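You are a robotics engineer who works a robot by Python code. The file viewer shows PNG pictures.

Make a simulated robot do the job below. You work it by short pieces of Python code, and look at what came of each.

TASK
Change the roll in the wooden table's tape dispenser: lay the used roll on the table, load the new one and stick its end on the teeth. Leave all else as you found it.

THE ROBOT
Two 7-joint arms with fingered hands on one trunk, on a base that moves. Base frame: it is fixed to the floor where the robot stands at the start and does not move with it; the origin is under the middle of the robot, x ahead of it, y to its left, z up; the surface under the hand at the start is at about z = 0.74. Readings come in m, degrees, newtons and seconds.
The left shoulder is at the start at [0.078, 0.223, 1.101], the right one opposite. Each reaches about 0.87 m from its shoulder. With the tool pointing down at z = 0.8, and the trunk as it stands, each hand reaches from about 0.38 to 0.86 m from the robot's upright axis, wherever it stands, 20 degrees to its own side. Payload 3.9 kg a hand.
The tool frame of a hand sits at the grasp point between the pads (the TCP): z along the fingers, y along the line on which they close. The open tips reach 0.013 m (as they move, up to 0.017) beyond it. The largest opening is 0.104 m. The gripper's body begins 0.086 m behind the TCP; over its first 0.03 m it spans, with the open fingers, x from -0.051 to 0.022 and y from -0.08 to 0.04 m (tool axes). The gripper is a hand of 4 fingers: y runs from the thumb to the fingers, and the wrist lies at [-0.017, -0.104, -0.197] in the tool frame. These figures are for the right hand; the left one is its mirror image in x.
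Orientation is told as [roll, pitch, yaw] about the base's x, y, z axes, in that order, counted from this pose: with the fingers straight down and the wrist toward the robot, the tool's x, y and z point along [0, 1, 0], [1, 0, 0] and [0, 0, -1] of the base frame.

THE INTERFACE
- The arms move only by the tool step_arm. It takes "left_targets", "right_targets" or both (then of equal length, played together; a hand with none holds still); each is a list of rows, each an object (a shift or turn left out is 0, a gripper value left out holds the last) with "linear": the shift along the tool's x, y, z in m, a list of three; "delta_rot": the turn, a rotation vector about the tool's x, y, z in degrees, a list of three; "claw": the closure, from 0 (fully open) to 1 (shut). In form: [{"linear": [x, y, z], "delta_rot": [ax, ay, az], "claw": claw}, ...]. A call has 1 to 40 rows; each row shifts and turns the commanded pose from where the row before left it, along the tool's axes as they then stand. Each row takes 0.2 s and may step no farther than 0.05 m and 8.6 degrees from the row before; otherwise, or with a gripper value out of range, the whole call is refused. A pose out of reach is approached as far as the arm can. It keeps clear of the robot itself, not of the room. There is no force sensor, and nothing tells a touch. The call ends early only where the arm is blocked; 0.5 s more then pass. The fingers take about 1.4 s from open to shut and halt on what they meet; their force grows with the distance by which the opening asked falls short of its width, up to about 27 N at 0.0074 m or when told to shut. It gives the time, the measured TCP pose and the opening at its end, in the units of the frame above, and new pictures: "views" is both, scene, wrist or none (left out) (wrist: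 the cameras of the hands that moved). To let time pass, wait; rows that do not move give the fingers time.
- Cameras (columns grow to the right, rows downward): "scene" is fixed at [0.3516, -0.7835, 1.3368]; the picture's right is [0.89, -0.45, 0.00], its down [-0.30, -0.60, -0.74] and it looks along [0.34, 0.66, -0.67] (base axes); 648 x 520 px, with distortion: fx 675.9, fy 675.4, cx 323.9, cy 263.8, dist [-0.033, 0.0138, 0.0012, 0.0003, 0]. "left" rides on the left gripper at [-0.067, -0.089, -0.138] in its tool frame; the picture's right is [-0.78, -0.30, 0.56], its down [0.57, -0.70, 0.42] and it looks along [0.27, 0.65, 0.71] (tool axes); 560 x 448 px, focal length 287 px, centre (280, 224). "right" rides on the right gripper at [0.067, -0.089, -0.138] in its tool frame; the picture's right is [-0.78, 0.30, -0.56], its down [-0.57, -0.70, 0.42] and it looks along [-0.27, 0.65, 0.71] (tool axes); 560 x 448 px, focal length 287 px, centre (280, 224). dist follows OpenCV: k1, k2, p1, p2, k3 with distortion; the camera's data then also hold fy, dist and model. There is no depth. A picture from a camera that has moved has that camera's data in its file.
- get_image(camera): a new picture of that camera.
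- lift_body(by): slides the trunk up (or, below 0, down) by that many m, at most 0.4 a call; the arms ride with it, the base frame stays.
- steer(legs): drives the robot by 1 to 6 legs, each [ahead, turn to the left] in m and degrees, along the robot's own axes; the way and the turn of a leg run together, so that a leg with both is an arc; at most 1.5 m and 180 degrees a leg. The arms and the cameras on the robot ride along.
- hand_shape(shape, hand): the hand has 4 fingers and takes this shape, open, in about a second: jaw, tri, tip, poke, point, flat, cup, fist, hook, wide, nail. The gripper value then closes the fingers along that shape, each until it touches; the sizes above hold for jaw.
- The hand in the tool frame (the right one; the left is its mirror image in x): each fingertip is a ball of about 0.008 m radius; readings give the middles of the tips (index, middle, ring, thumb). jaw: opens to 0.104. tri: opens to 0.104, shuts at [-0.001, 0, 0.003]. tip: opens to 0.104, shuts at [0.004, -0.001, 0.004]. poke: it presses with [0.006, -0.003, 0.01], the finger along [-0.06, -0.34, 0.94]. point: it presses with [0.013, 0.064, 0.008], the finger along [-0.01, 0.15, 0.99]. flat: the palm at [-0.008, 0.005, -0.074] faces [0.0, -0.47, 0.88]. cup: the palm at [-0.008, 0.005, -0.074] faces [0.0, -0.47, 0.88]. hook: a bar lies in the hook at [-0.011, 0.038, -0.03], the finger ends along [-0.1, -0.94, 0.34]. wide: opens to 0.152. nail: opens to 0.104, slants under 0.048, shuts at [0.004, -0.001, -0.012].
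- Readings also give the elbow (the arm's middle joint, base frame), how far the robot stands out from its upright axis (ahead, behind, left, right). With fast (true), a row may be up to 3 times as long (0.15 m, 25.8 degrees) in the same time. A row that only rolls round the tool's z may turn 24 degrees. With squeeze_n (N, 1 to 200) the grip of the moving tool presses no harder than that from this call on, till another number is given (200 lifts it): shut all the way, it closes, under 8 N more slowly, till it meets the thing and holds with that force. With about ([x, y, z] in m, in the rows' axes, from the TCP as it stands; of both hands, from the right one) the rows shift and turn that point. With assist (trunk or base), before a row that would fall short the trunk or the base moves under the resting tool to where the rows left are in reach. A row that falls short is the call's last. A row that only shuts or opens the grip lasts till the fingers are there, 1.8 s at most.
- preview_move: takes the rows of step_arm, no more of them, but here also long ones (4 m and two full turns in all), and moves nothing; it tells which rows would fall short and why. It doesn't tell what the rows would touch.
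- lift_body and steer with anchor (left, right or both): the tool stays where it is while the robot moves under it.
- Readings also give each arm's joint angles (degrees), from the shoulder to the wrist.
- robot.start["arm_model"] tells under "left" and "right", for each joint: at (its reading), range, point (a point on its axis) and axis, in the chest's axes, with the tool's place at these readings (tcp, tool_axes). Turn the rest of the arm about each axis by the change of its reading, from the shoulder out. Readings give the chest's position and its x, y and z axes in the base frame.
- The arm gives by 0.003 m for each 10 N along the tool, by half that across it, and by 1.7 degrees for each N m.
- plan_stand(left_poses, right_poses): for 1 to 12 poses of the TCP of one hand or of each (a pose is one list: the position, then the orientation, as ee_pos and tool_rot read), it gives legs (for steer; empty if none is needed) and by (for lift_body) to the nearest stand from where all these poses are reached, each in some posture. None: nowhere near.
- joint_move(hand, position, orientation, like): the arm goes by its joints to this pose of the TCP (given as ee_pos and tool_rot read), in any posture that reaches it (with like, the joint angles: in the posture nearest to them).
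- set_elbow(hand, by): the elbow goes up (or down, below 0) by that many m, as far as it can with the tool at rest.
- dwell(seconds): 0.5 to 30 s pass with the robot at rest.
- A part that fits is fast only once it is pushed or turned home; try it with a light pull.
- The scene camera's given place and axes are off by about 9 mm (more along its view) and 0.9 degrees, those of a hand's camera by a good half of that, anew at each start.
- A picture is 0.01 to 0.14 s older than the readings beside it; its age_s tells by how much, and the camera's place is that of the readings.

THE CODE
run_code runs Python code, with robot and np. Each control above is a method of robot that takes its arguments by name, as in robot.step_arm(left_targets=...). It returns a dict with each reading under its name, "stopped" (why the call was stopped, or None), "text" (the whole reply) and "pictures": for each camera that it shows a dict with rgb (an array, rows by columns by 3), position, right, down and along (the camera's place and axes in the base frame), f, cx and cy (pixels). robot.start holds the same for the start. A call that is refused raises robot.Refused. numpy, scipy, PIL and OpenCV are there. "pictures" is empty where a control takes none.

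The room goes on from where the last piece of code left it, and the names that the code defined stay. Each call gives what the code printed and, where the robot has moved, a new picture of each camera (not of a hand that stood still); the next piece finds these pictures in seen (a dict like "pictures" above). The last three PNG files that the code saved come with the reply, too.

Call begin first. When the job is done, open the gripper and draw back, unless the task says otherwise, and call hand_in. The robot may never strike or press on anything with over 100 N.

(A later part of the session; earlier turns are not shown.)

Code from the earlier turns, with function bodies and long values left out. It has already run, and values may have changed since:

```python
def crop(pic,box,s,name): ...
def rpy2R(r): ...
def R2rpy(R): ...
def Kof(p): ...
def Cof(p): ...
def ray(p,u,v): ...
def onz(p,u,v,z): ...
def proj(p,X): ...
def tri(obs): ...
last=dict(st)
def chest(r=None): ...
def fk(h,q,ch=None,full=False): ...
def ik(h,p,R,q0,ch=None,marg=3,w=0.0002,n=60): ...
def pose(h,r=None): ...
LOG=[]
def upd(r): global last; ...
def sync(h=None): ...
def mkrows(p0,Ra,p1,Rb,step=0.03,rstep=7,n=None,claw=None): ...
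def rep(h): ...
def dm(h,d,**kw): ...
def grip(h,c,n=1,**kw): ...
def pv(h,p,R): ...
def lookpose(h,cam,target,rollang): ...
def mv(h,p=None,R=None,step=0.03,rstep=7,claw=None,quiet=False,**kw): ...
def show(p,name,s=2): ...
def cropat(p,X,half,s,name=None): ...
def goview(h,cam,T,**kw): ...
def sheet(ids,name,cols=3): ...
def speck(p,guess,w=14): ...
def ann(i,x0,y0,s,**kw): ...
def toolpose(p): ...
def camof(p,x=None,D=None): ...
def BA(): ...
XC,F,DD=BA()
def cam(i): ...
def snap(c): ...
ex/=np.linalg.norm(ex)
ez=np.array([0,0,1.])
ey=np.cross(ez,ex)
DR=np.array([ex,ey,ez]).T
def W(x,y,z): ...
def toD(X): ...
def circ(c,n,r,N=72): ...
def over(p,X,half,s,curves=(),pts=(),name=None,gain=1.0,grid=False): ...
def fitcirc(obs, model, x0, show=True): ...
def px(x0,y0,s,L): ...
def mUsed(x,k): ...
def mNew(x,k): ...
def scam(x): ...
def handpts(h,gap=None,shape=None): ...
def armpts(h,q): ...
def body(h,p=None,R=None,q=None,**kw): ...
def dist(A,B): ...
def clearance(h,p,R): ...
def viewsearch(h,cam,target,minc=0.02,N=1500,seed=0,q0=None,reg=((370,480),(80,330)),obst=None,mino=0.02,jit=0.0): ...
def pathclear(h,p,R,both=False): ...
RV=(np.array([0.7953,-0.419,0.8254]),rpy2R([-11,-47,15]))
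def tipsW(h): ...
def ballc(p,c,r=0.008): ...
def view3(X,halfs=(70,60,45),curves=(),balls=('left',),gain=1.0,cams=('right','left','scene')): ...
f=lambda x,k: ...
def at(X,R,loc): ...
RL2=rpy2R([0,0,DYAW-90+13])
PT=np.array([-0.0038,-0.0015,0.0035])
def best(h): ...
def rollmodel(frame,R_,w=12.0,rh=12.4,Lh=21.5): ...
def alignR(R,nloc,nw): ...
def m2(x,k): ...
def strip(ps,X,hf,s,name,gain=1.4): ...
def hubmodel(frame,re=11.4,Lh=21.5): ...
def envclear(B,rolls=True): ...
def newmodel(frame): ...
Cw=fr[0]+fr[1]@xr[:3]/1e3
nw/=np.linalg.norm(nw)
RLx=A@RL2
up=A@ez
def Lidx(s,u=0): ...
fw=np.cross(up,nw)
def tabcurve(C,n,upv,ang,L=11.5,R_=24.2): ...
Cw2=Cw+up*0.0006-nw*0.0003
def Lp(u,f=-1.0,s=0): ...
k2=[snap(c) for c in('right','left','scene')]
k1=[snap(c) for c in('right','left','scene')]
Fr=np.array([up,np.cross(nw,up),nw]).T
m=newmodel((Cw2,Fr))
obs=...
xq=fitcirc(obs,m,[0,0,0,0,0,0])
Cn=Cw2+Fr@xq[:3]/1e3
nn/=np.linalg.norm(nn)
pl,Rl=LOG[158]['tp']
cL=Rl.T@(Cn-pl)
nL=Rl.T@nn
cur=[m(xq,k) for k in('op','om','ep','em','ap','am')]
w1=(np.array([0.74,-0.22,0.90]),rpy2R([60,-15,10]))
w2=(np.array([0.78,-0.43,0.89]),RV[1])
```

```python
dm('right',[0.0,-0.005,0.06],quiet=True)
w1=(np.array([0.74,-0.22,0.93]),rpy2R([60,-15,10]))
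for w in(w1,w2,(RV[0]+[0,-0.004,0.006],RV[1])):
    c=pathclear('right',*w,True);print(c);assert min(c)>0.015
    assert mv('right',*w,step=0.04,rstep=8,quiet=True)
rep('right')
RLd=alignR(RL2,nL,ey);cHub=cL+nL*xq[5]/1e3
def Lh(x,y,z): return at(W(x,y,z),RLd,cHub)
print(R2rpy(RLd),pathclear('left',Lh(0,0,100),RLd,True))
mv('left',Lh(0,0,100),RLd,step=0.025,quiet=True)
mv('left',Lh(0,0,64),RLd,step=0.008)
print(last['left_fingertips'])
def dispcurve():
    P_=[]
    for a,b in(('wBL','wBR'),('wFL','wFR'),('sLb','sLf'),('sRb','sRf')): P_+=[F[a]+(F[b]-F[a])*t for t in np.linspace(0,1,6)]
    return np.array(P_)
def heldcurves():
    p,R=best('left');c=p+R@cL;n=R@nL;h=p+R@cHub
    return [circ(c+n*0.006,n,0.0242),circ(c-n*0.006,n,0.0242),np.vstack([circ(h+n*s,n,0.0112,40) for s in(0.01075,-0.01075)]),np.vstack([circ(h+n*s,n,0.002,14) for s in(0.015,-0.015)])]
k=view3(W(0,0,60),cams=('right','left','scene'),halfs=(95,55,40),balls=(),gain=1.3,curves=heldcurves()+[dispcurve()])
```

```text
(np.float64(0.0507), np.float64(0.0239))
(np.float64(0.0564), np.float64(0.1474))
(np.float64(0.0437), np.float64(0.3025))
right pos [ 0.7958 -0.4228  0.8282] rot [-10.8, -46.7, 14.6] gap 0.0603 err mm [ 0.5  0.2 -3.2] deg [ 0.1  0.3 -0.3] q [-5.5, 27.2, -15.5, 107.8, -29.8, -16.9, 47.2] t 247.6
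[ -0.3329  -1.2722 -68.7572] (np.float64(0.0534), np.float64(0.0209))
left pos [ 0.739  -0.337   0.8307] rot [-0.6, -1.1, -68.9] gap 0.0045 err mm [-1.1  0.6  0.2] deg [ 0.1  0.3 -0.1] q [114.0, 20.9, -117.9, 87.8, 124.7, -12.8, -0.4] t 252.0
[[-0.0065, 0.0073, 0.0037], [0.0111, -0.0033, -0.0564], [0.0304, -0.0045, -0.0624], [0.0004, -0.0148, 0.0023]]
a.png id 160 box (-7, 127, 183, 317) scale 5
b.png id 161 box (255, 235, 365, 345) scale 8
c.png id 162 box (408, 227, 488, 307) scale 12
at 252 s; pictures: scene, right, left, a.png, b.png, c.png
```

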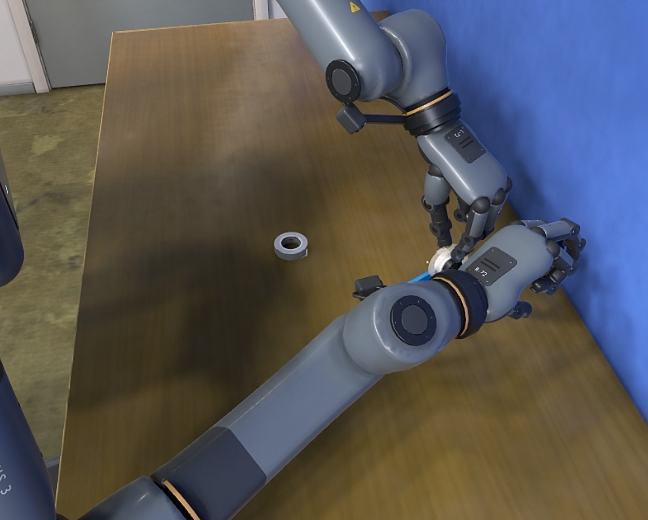

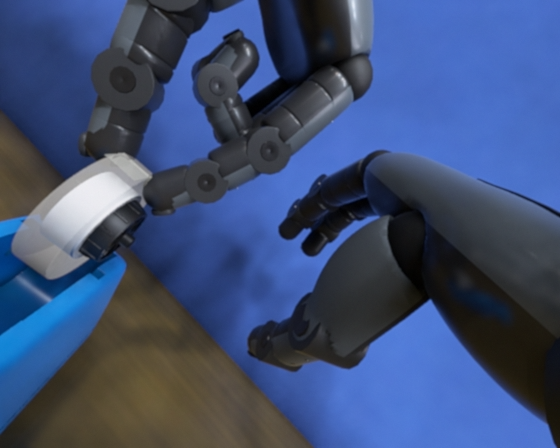

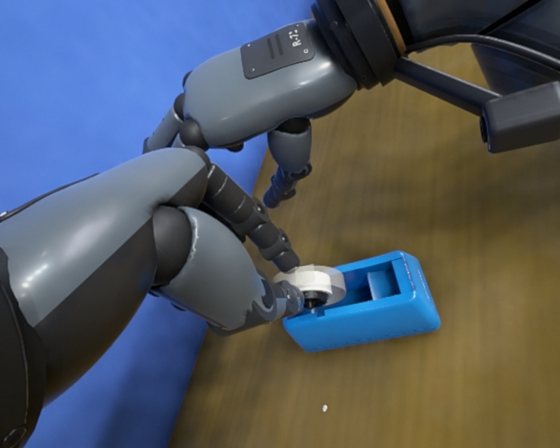

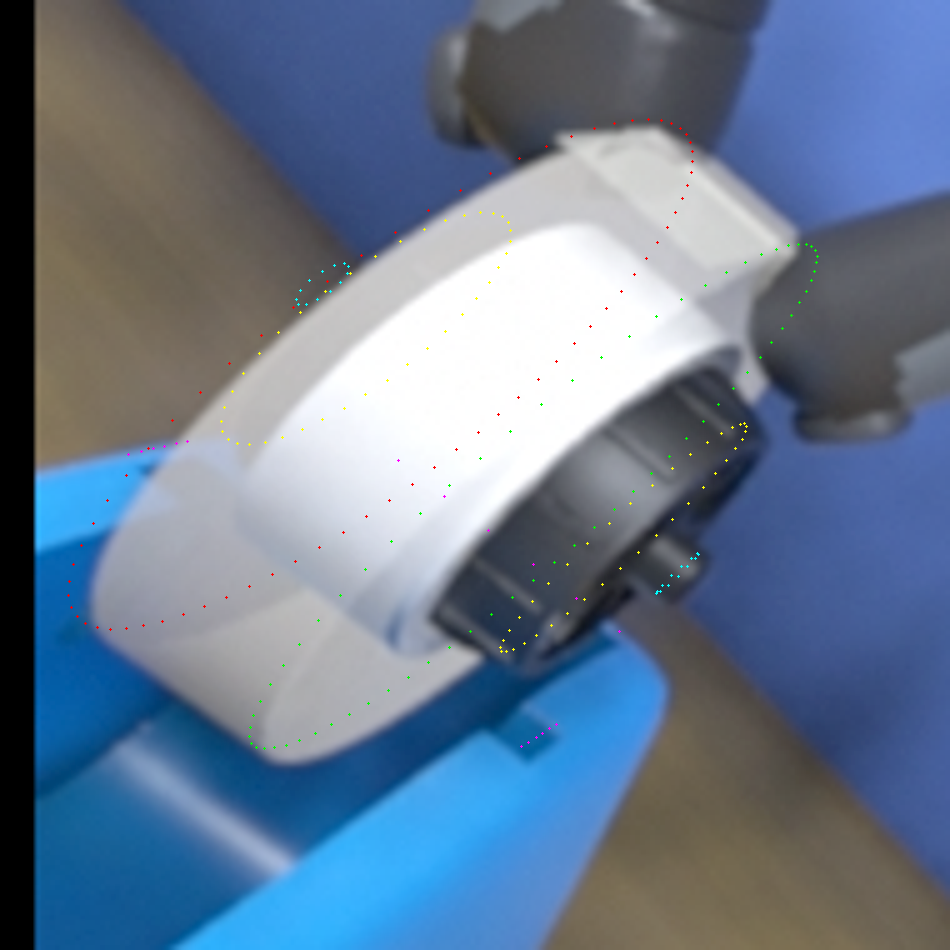

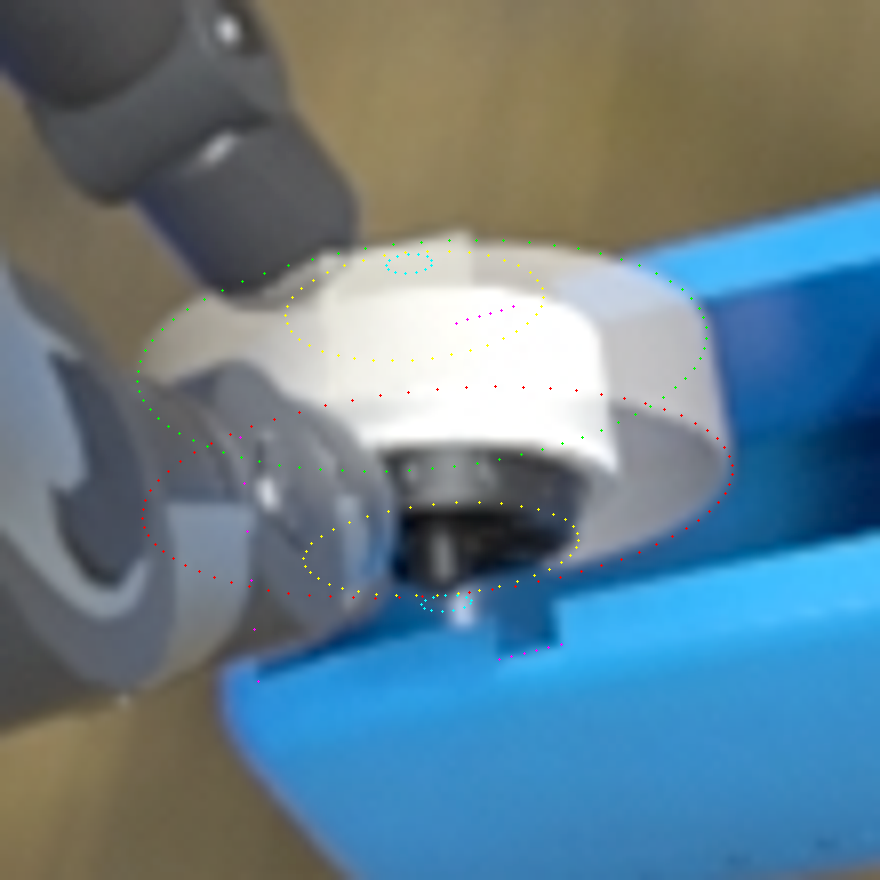

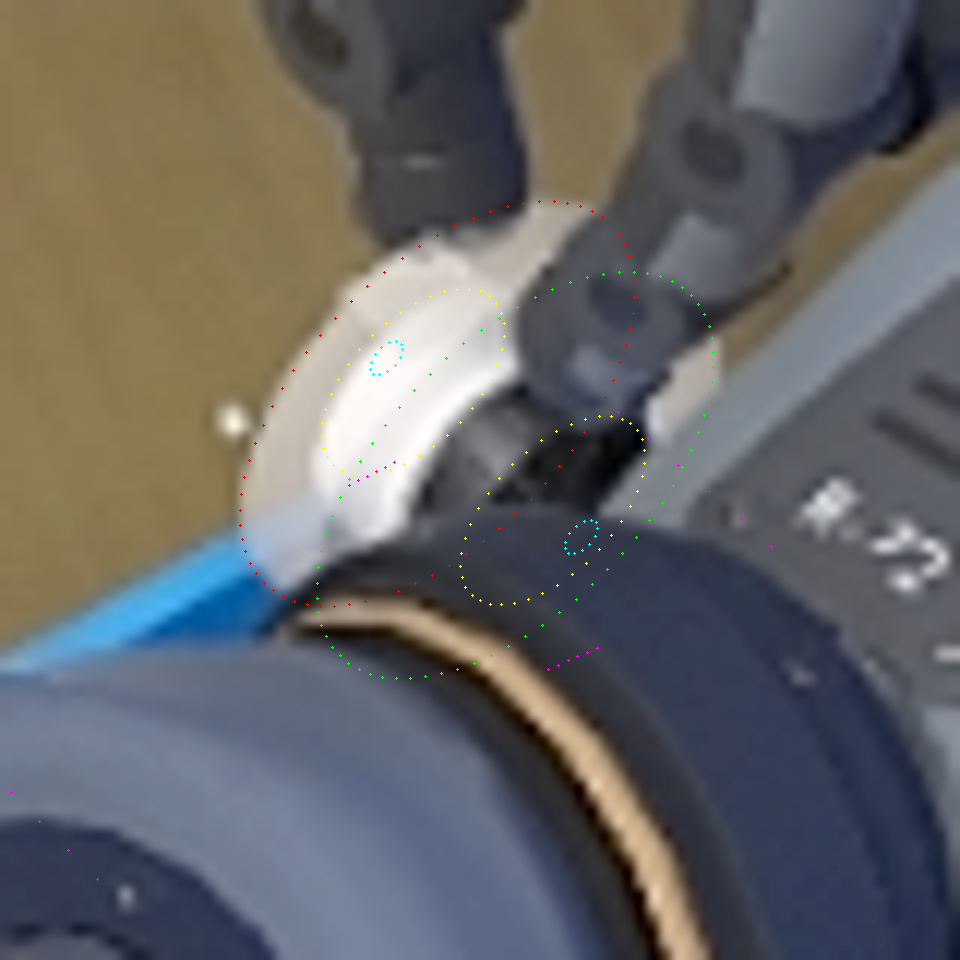

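```python
mv('left',Lh(0,0.6,53),RLd,step=0.003)
k=view3(W(0,0,52),cams=('right','left'),halfs=(80,50),balls=(),gain=1.3,curves=heldcurves()[2:]+[dispcurve()])
```

```text
left pos [ 0.7394 -0.3353  0.8199] rot [-0.7, -1.2, -68.9] gap 0.0045 err mm [-0.7  1.7  0.4] deg [-0.1  0.4 -0.2] q [113.1, 20.2, -118.8, 87.5, 124.1, -11.5, -0.1] t 253.1
a.png id 163 box (-8, 158, 152, 318) scale 6
b.png id 164 box (259, 237, 359, 337) scale 9
at 253 s; pictures: scene, left, a.png, b.png
```

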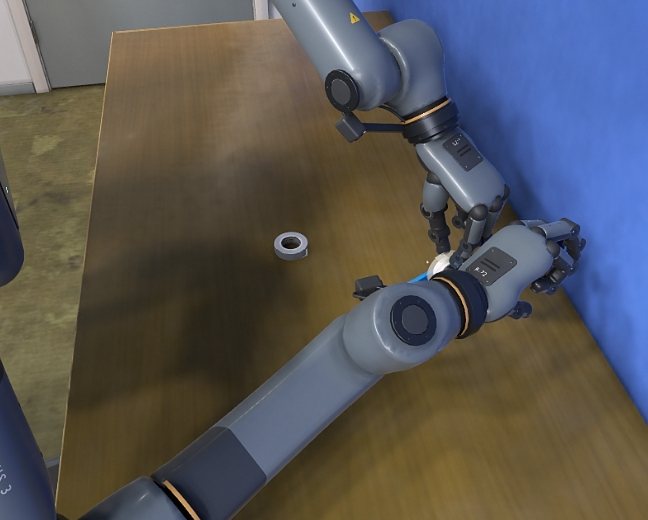

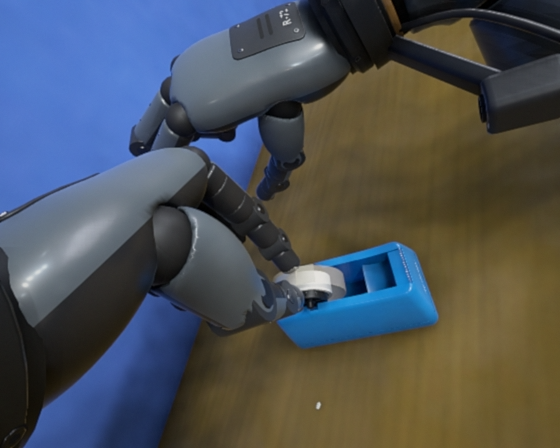

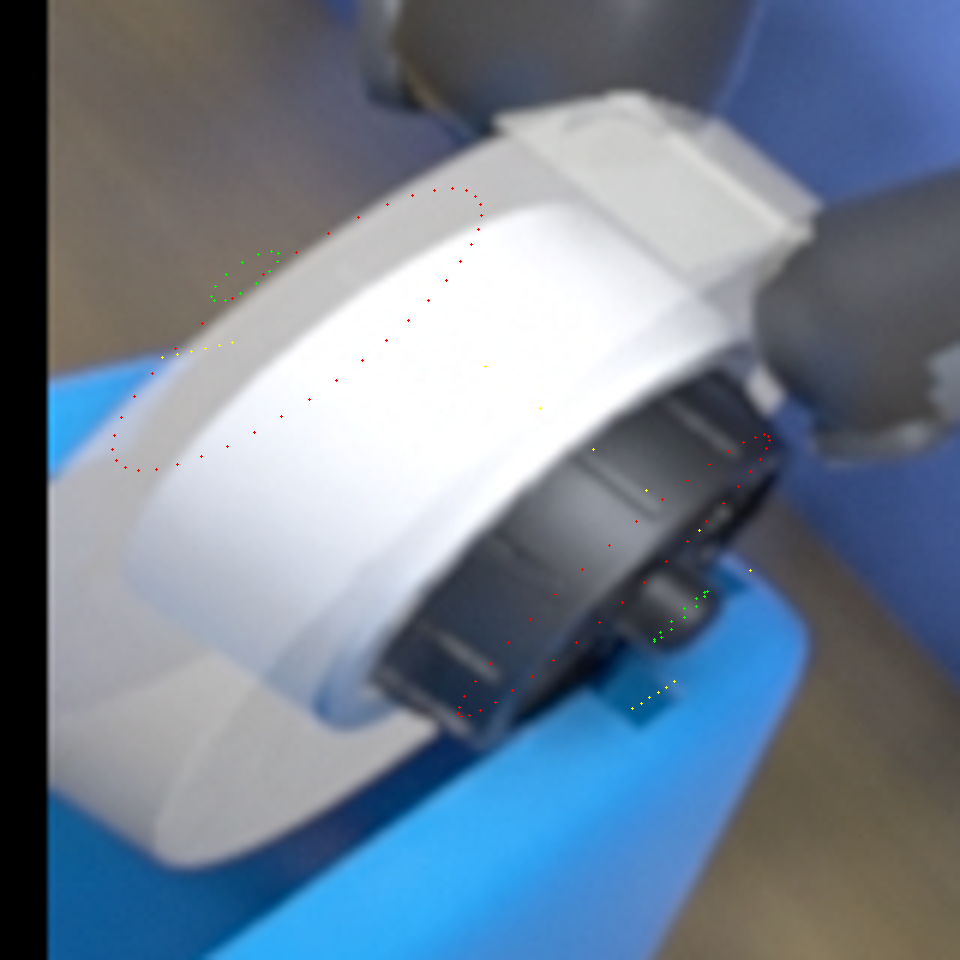

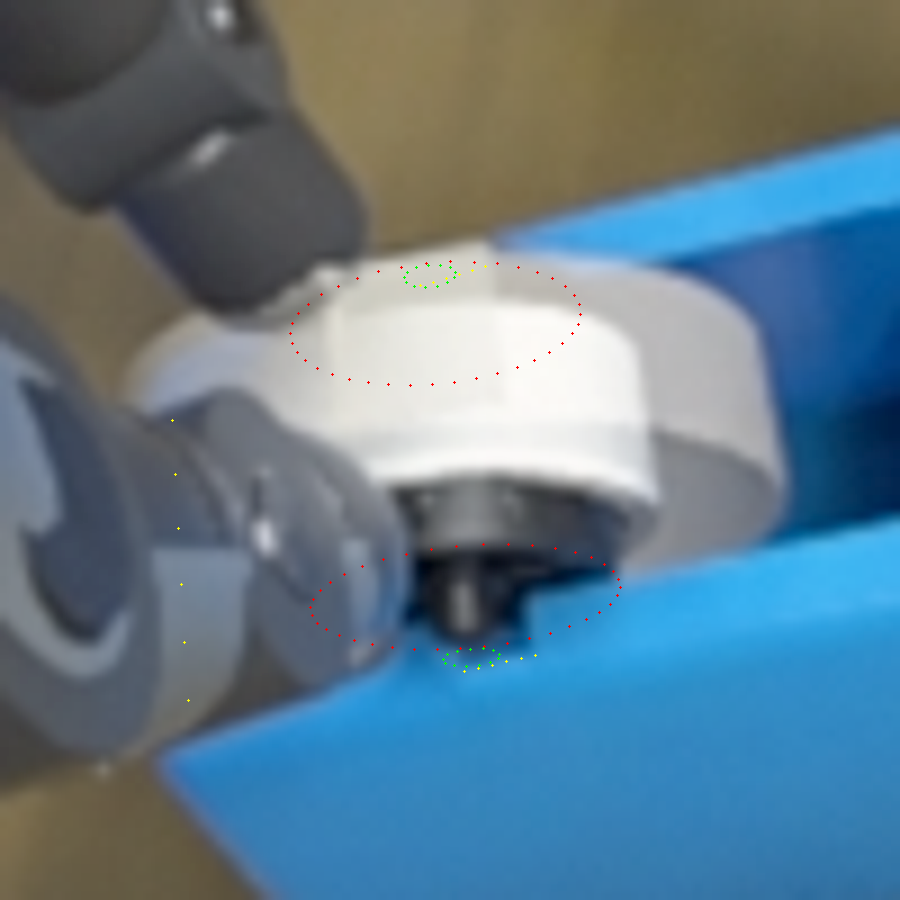

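```python
mv('left',Lh(-0.2,0.6,45),RLd,step=0.002)
k1=[snap(c) for c in('right','left')]
mv('left',Lh(-0.2,0.6,37),RLd,step=0.002)
print(last['left_fingertips'])
k2=[snap(c) for c in('right','left')]
strip([k1,k2],W(0,0,48),(75,50),(4,6),'a.png',1.2)
```

```text
left pos [ 0.7395 -0.3362  0.8123] rot [-0.6, -1.2, -68.9] gap 0.0041 err mm [-0.4  0.8  0.8] deg [-0.   0.3 -0.1] q [112.5, 19.3, -119.2, 86.8, 123.7, -11.0, 0.2] t 254.6
left pos [ 0.7388 -0.337   0.8034] rot [-0.7, -1.2, -68.9] gap 0.0041 err mm [-1.1 -0.  -0.1] deg [-0.1  0.4 -0.2] q [111.8, 18.6, -119.8, 86.2, 123.3, -10.2, 0.4] t 255.7
[[-0.0071, 0.009, 0.0048], [0.0111, -0.0033, -0.0564], [0.0304, -0.0045, -0.0624], [-0.0009, -0.014, 0.0035]]
at 256 s; pictures: scene, left, a.png
```

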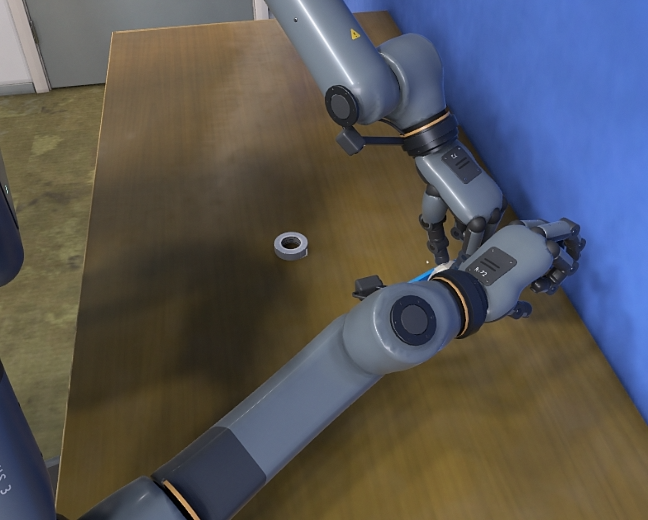

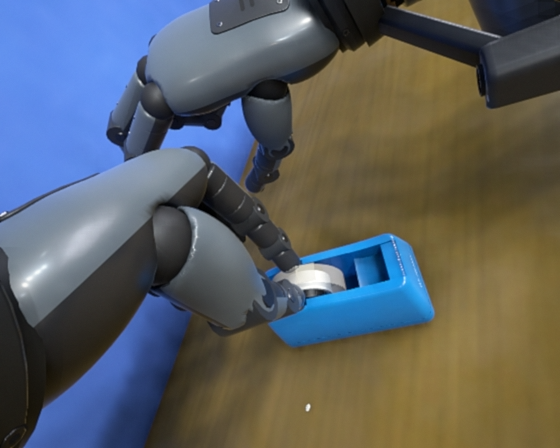

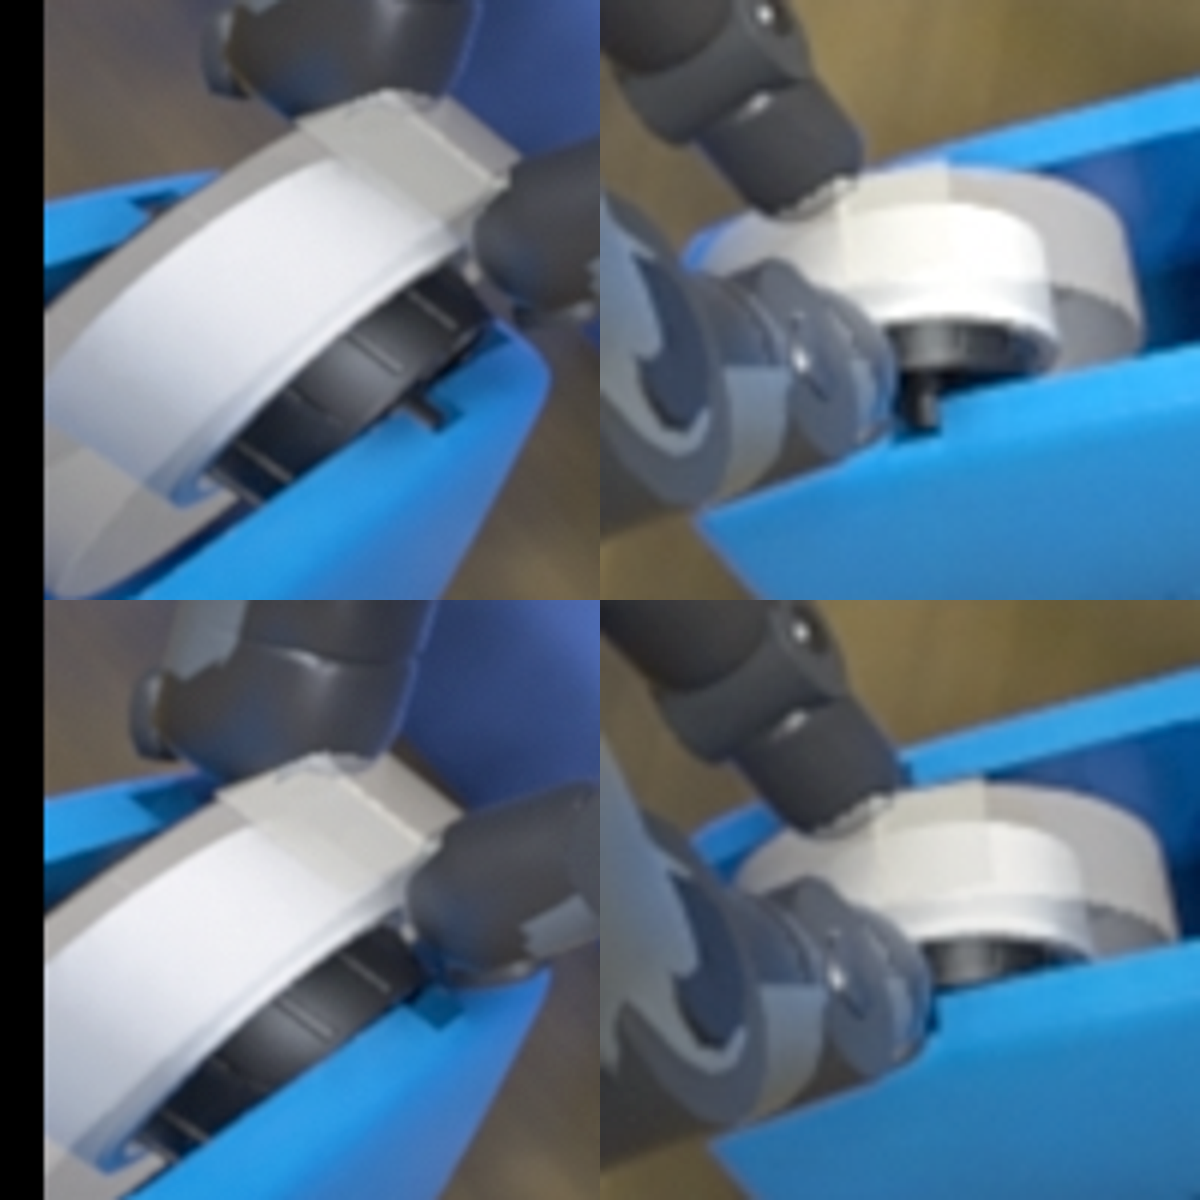

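```python
mv('left',Lh(-0.2,0.6,35.8),RLd,step=0.002)
grip('left',0.76,n=2,squeeze_n=200)
dm('left',[0,0,0.03],step=0.006)
def seated(y=0,ang=10,z=36.3):
    c=W(0,y,z);return [circ(c+ey*0.006,ey,0.0242),circ(c-ey*0.006,ey,0.0242),tabcurve(c,ey,ez,ang),dispcurve()]
k=view3(W(-5,0,52),cams=('right','left'),halfs=(80,50),balls=(),gain=1.1,curves=seated())
```

```text
left pos [ 0.7396 -0.3359  0.8034] rot [-0.6, -1.2, -68.9] gap 0.0041 err mm [-0.3  1.1  1.1] deg [-0.   0.3 -0.1] q [111.6, 18.4, -119.8, 86.1, 123.2, -10.1, 0.4] t 256.3
left gap 0.0252 tips [[-0.0078, 0.0185, 0.0043], [0.0112, -0.0035, -0.0455], [0.0304, -0.0069, -0.054], [0.0, -0.0209, 0.0035]] None
left pos [ 0.7389 -0.3368  0.831 ] rot [-0.6, -1.1, -68.9] gap 0.0251 err mm [-1.   0.2 -1.3] deg [ 0.1  0.3 -0.1] q [114.7, 20.7, -118.3, 87.7, 127.2, -12.7, -2.1] t 259.3
a.png id 169 box (-16, 161, 144, 321) scale 6
b.png id 170 box (273, 241, 373, 341) scale 9
at 259 s; pictures: scene, left, a.png, b.png
```

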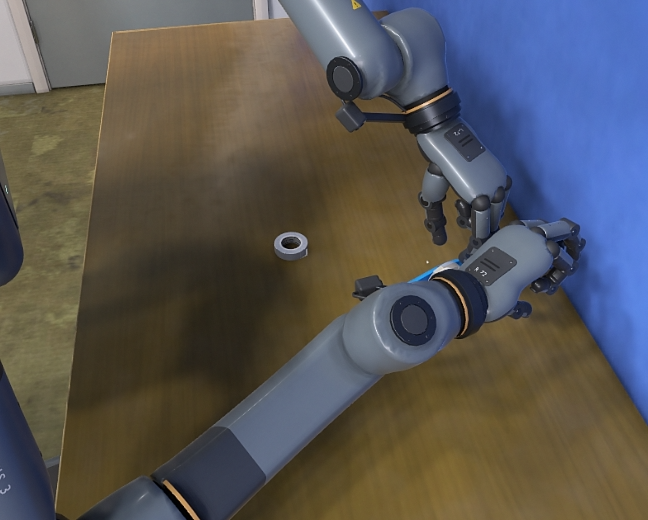

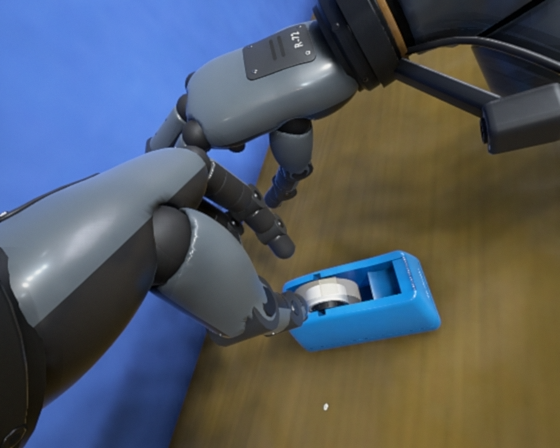

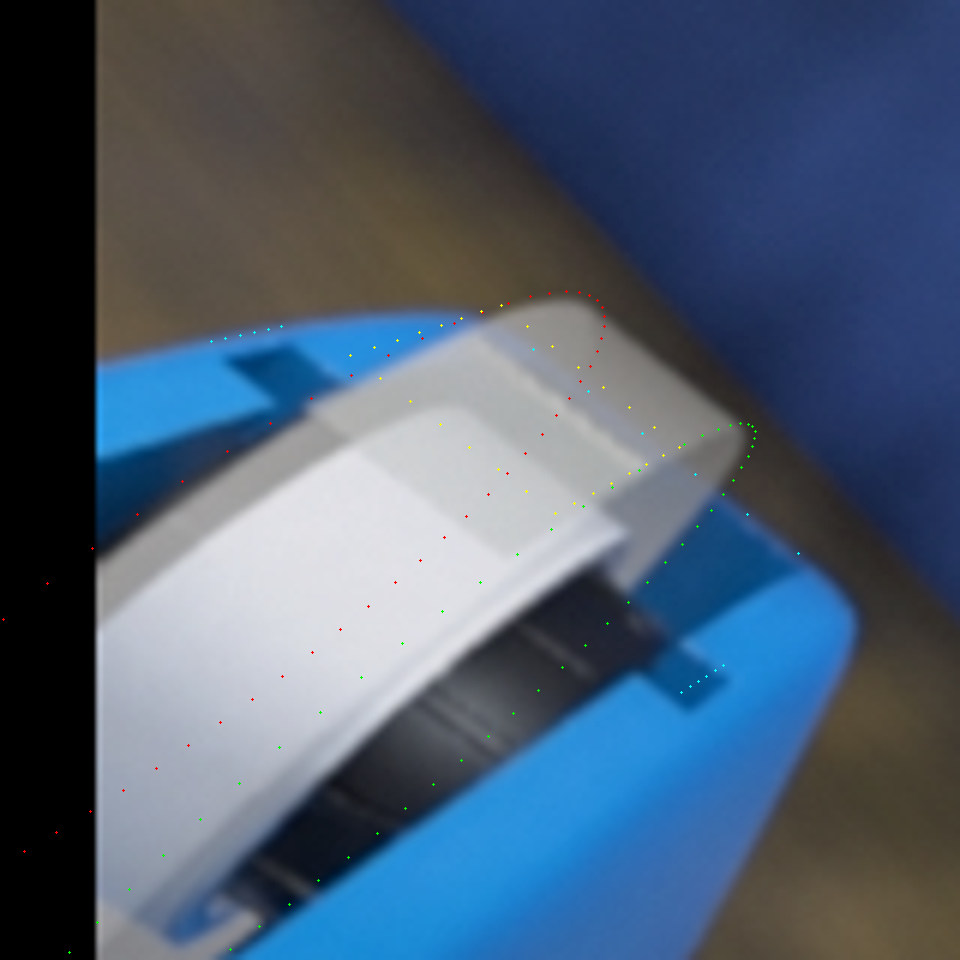

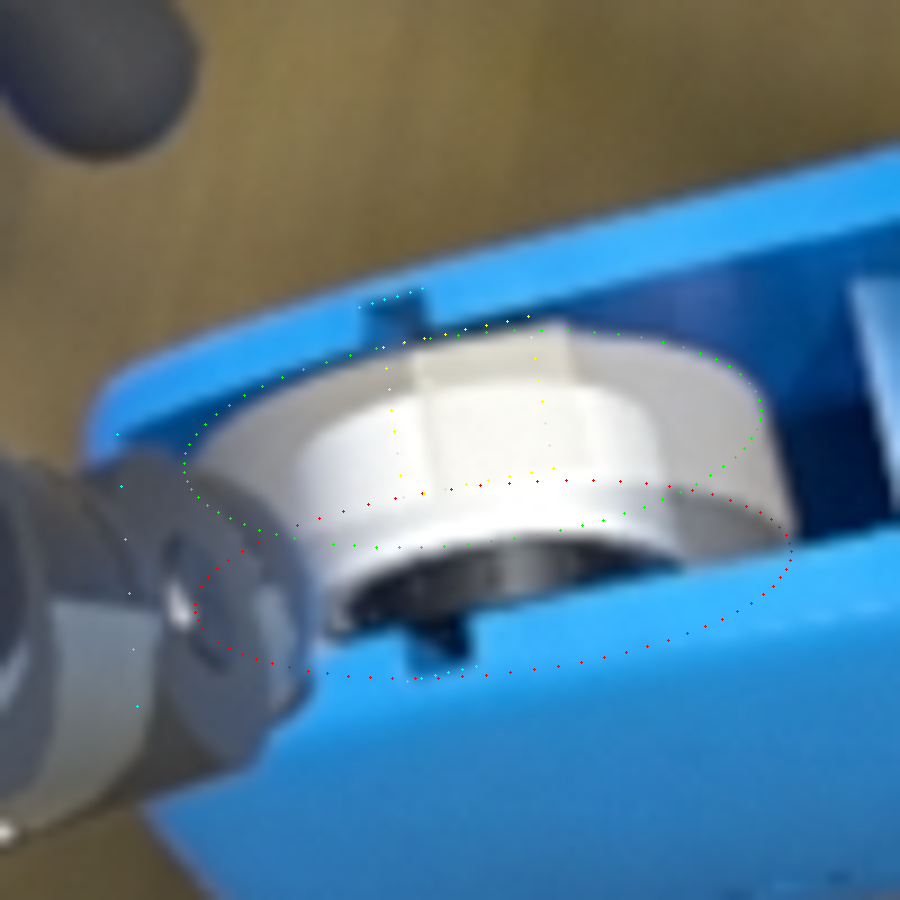

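```python
for nm,o in dict(tL=[(cam(3),380+600/6,130+597/6),(cam(20),88+190/6,190+128/6)],tR=[(cam(3),380+785/6,130+478/6),(cam(20),88+58/6,190+278/6)]).items():
    X,e=tri(o);print(nm,toD(X),e)
pg=at(W(-16,0.5,58),RL2,PT);qL,e=ik('left',pg,RL2,last['left_joint angles'])
o1=body('left',pg,RL2,qL);o2=body('left',pg-0.06*ex,RL2,qL);ob=(np.vstack([o1[0],o2[0]]),np.r_[o1[1],o2[1]])
VS=[]
for c in([-20,-100,80],[-30,-120,75],[-60,-110,80],[-90,-90,85],[0,-130,90]):
    v=viewsearch('right',W(*c),W(-30,0,52),obst=ob,jit=0.012,N=2500,reg=((380,480),(90,330)));VS.append(v)
```

```text
tL [-61.   11.7  41.1] [[0.1, 0.0], [0.1, 0.0]]
tR [-62.1 -11.9  42.6] [[-0.5, -0.2], [-0.5, -0.2]]
none 0
view [ 0.5905 -0.3349  0.8548] [-147.   46.  138.] [  8.  46. -27.  78. -44. 100. -88.] [81. 93.] clear 0.029 cam [ 0.7054 -0.4642  0.814 ]
none 0
none 0
view [ 0.5919 -0.3706  0.8524] [-144.   52.  154.] [  26.   57.  -49.   69.  -37.  109. -100.] [81. 93.] clear 0.035 cam [ 0.7361 -0.4716  0.829 ]
at 259 s; pictures: none, as the robot has not moved
```

```python
VS=[]
for c in([-110,-70,95],[-120,-50,90],[-100,-90,100],[-140,-40,90],[-80,-110,110]):
    v=viewsearch('right',W(*c),W(-30,0,52),obst=ob,jit=0.012,N=2000,reg=((380,470),(100,330)));VS.append(v)
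    if v: print(pathclear('right',*v,True))
```

```text
none 0
view [ 0.7869 -0.4129  0.799 ] [ -8. -41.  22.] [ -3.  41. -22. 106. -19. -13.  50.] [ 92. 200.] clear 0.022 cam [ 0.6146 -0.3898  0.836 ]
(np.float64(0.0219), np.float64(0.0131))
none 0
view [ 0.7534 -0.4495  0.7964] [-20. -39.  20.] [-12.  33. -17. 112. -31. -21.  45.] [107. 115.] clear 0.02 cam [ 0.5875 -0.3918  0.8233]
(np.float64(0.0203), np.float64(0.02))
view [ 0.5914 -0.3021  0.8297] [-140.   65.  127.] [ -4.  52. -21.  98. -56.  72. -84.] [ 93. 111.] clear 0.026 cam [ 0.6648 -0.4627  0.8484]
(np.float64(-0.0652), np.float64(-0.0168))
at 259 s; pictures: none, as the robot has not moved
```

```python
PT2=np.array([-0.0036,-0.0026,0.0035])
def Lt(x,y,z,R=None): return at(W(x,y,z),RLd if R is None else R,PT2)
mv('left',Lt(-16.5,0.5,80),RLd,step=0.01,quiet=True)
c=pathclear('right',*VS[1],True);print(c);assert min(c)>0.012
mv('right',*VS[1],step=0.015)
grip('left',0.82,n=2)
mv('left',Lt(-16.5,0.5,58),RLd,step=0.004)
print([toD(t) for t in tipsW('left')[[0,3]]])
k=view3(W(-15,0,56),cams=('right','left'),halfs=(70,45),balls=('left',),gain=1.1,curves=seated(0.5,15)[2:])
```

```text
(np.float64(0.0219), np.float64(0.0179))
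right pos [ 0.7878 -0.4124  0.7968] rot [-8.1, -41.1, 21.9] gap 0.0603 err mm [ 0.9  0.5 -2.2] deg [ 0.1  0.2 -0.2] q [-3.4, 40.7, -21.9, 106.5, -17.9, -13.1, 48.9] t 261.4
left gap 0.0152 tips [[-0.0082, 0.0159, 0.0048], [0.0113, -0.0029, -0.0461], [0.0304, -0.0069, -0.054], [-0.0006, -0.0182, 0.0034]] None
left pos [ 0.7216 -0.3382  0.8023] rot [-0.7, -1.2, -68.9] gap 0.0162 err mm [-0.5  0.6  0.8] deg [-0.1  0.4 -0.2] q [116.4, 16.3, -123.9, 89.8, 127.1, -5.2, 1.9] t 263.7
[array([-16.6, -18.1,  58.6]), array([-18.5,  17. ,  58.5])]
a.png id 171 box (71, 119, 211, 259) scale 6
b.png id 172 box (243, 234, 333, 324) scale 10
at 264 s; pictures: scene, right, left, a.png, b.png
```

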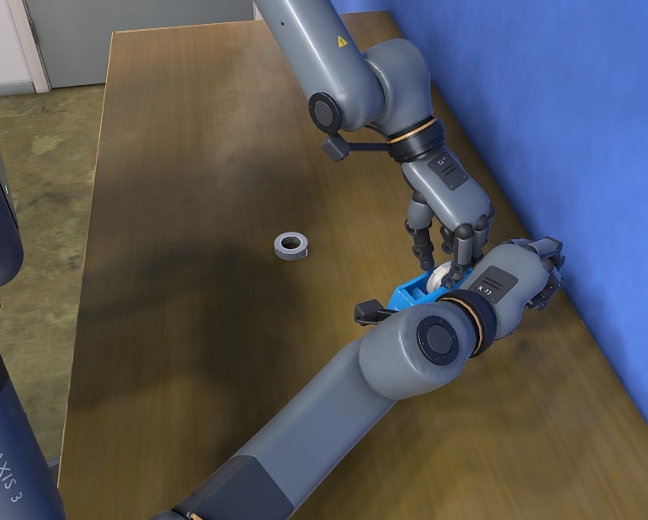

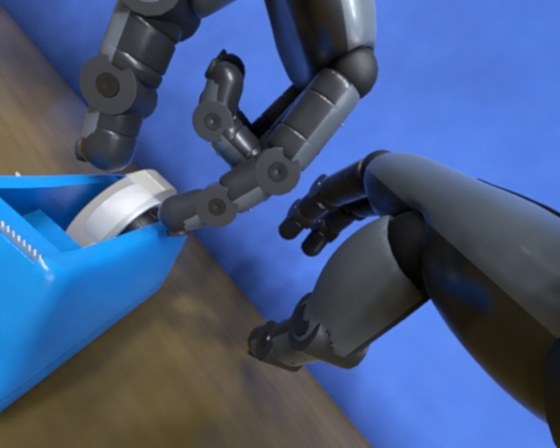

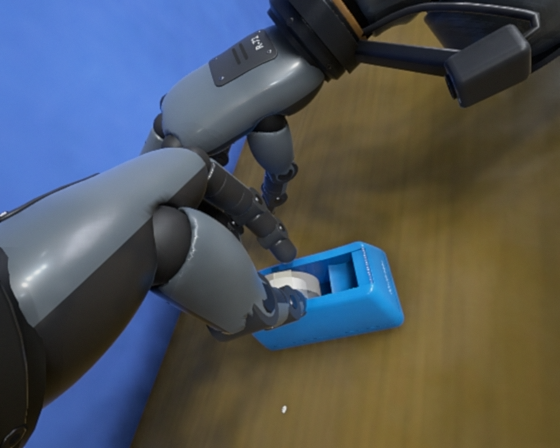

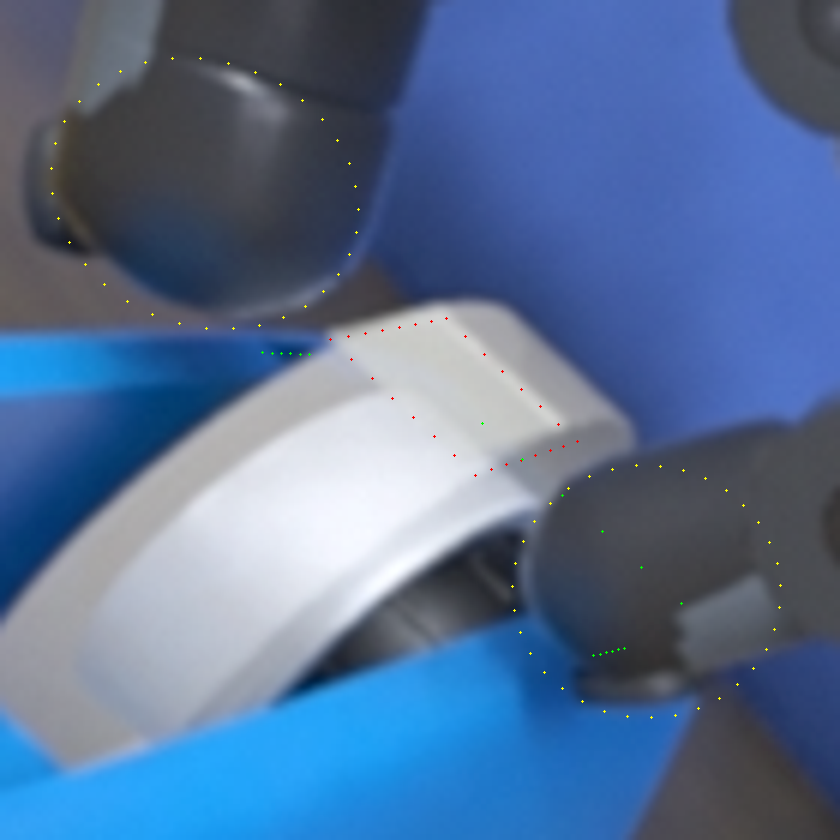

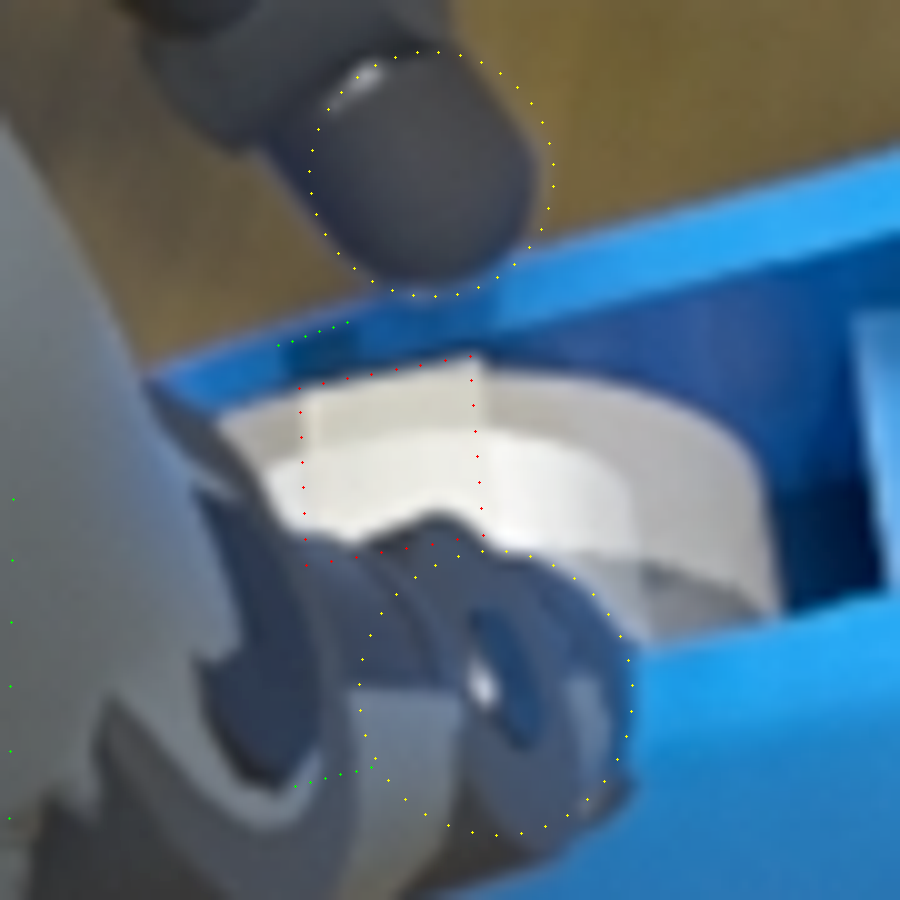

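```python
import inspect
X=W(-20,0,55)
ps=view3(X,halfs=(70,70,45),curves=[tabcurve(W(0,.5,36.3),ey,ez,15)],gain=1.3)
print([toD(t).round(1) for t in tipsW('left')])
```

```text
a.png id 173 box (63, 121, 203, 261) scale 6
b.png id 174 box (226, 207, 366, 347) scale 6
c.png id 175 box (389, 231, 479, 321) scale 10
[array([-16.6, -18.1,  58.6]), array([ -2.5,   6.8, 108.2]), array([ 14.8,  16.1, 115.8]), array([-18.5,  17. ,  58.5])]
at 264 s; pictures: a.png, b.png, c.png
```

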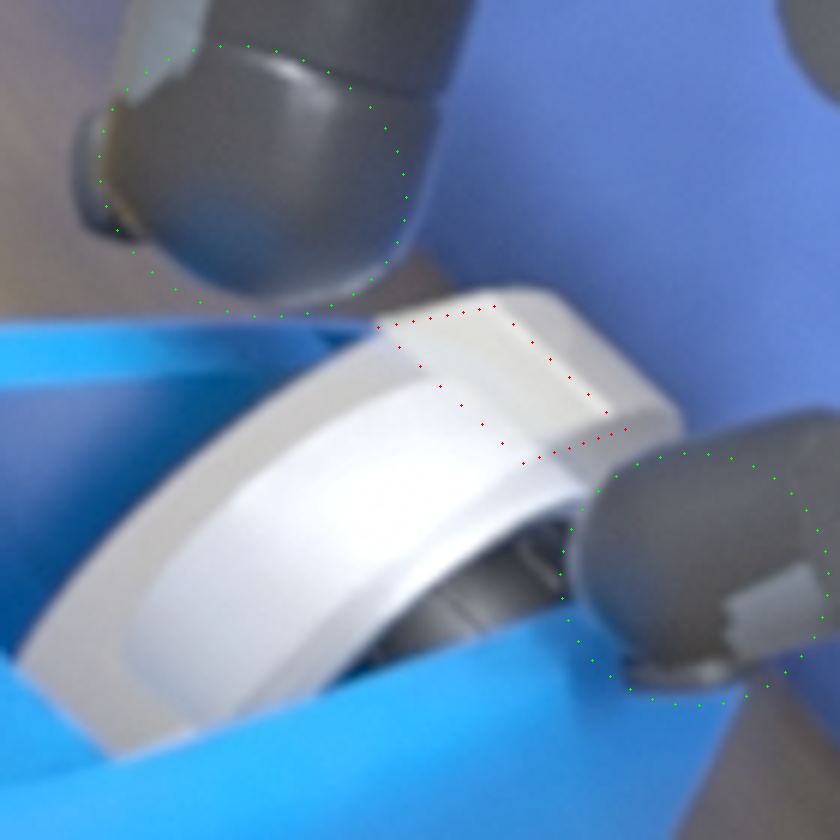

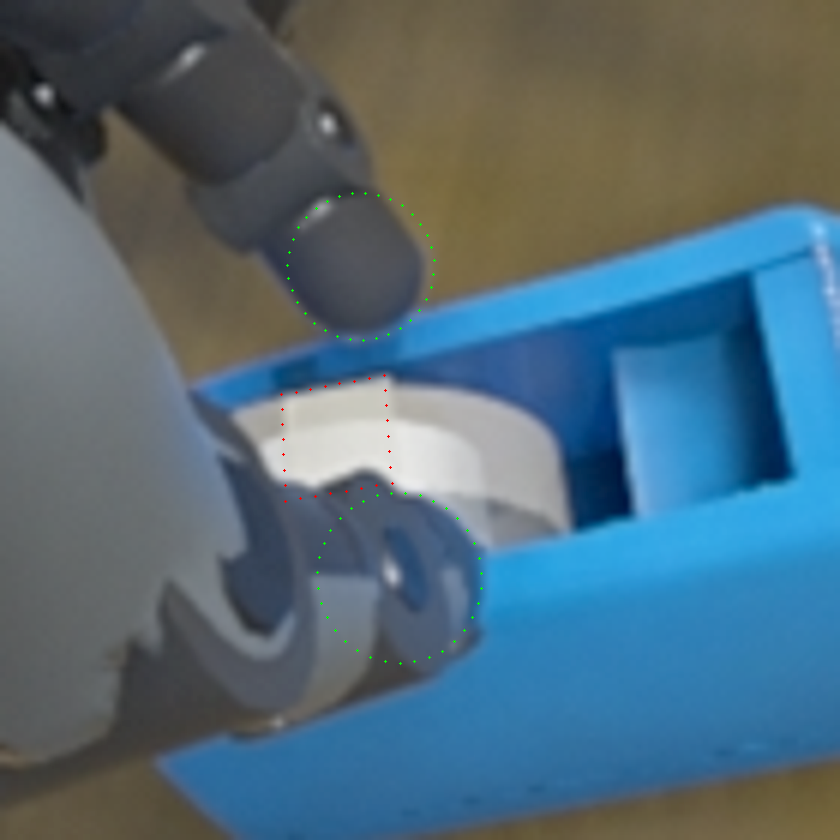

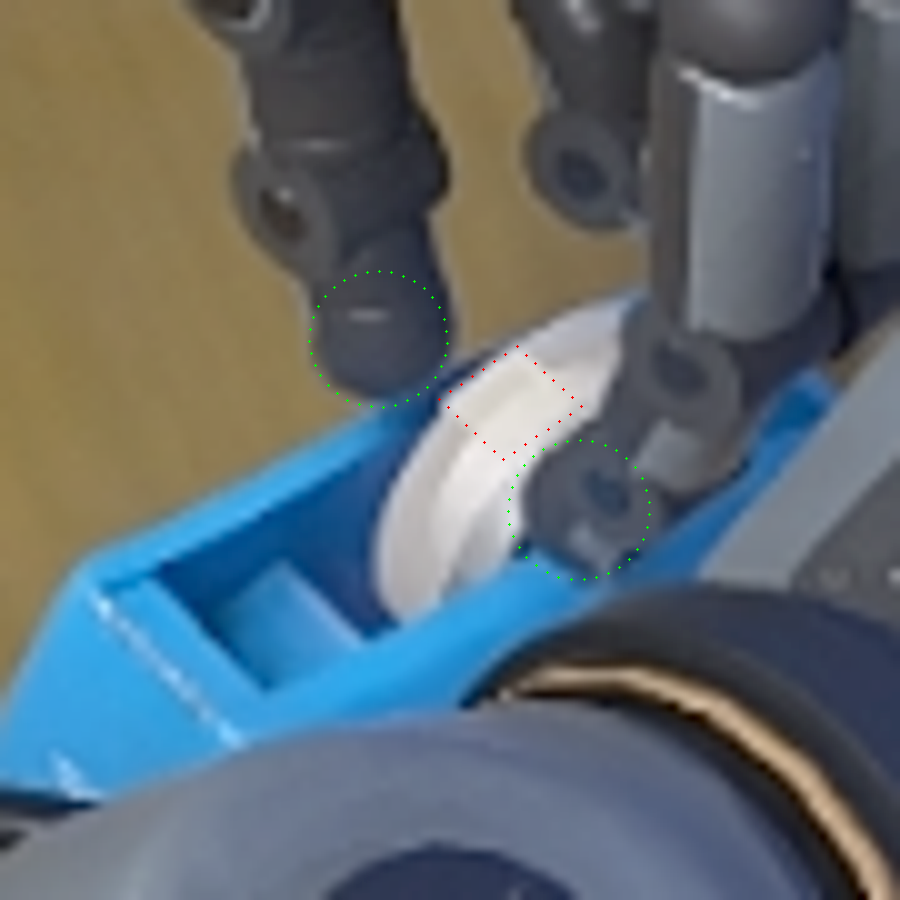

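```python
mv('left',Lt(-16.0,0.5,57.2),RLd,step=0.003)
p0=[snap('right'),snap('left')]
grip('left',1.0,n=1,squeeze_n=3)
grip('left',1.0,n=3)
ps=view3(X,halfs=(70,70,45),curves=[tabcurve(W(0,.5,36.3),ey,ez,15)],gain=1.3)
print([toD(t).round(1) for t in tipsW('left')])
```

```text
left pos [ 0.7218 -0.3382  0.8024] rot [-0.6, -1.2, -68.9] gap 0.0162 err mm [-0.8  0.6  1.7] deg [-0.   0.3 -0.1] q [116.4, 16.3, -124.0, 89.8, 127.1, -5.2, 1.9] t 264.0
left gap 0.0041 tips [[-0.0071, 0.0098, 0.0034], [0.011, -0.0029, -0.0493], [0.0304, -0.0066, -0.0561], [0.0008, -0.0126, 0.0033]] None
left gap 0.0038 tips [[-0.0083, 0.0097, 0.0043], [0.0108, -0.0028, -0.0508], [0.0292, -0.0071, -0.0599], [0.0008, -0.0126, 0.0033]] None
a.png id 178 box (63, 122, 203, 262) scale 6
b.png id 179 box (226, 207, 366, 347) scale 6
c.png id 180 box (389, 231, 479, 321) scale 10
[array([-18.2, -11.9,  58.6]), array([ -3.1,   6.7, 113.2]), array([ 13.4,  16.2, 122. ]), array([-15.6,  12.1,  59. ])]
at 266 s; pictures: scene, left, a.png, b.png, c.png
```

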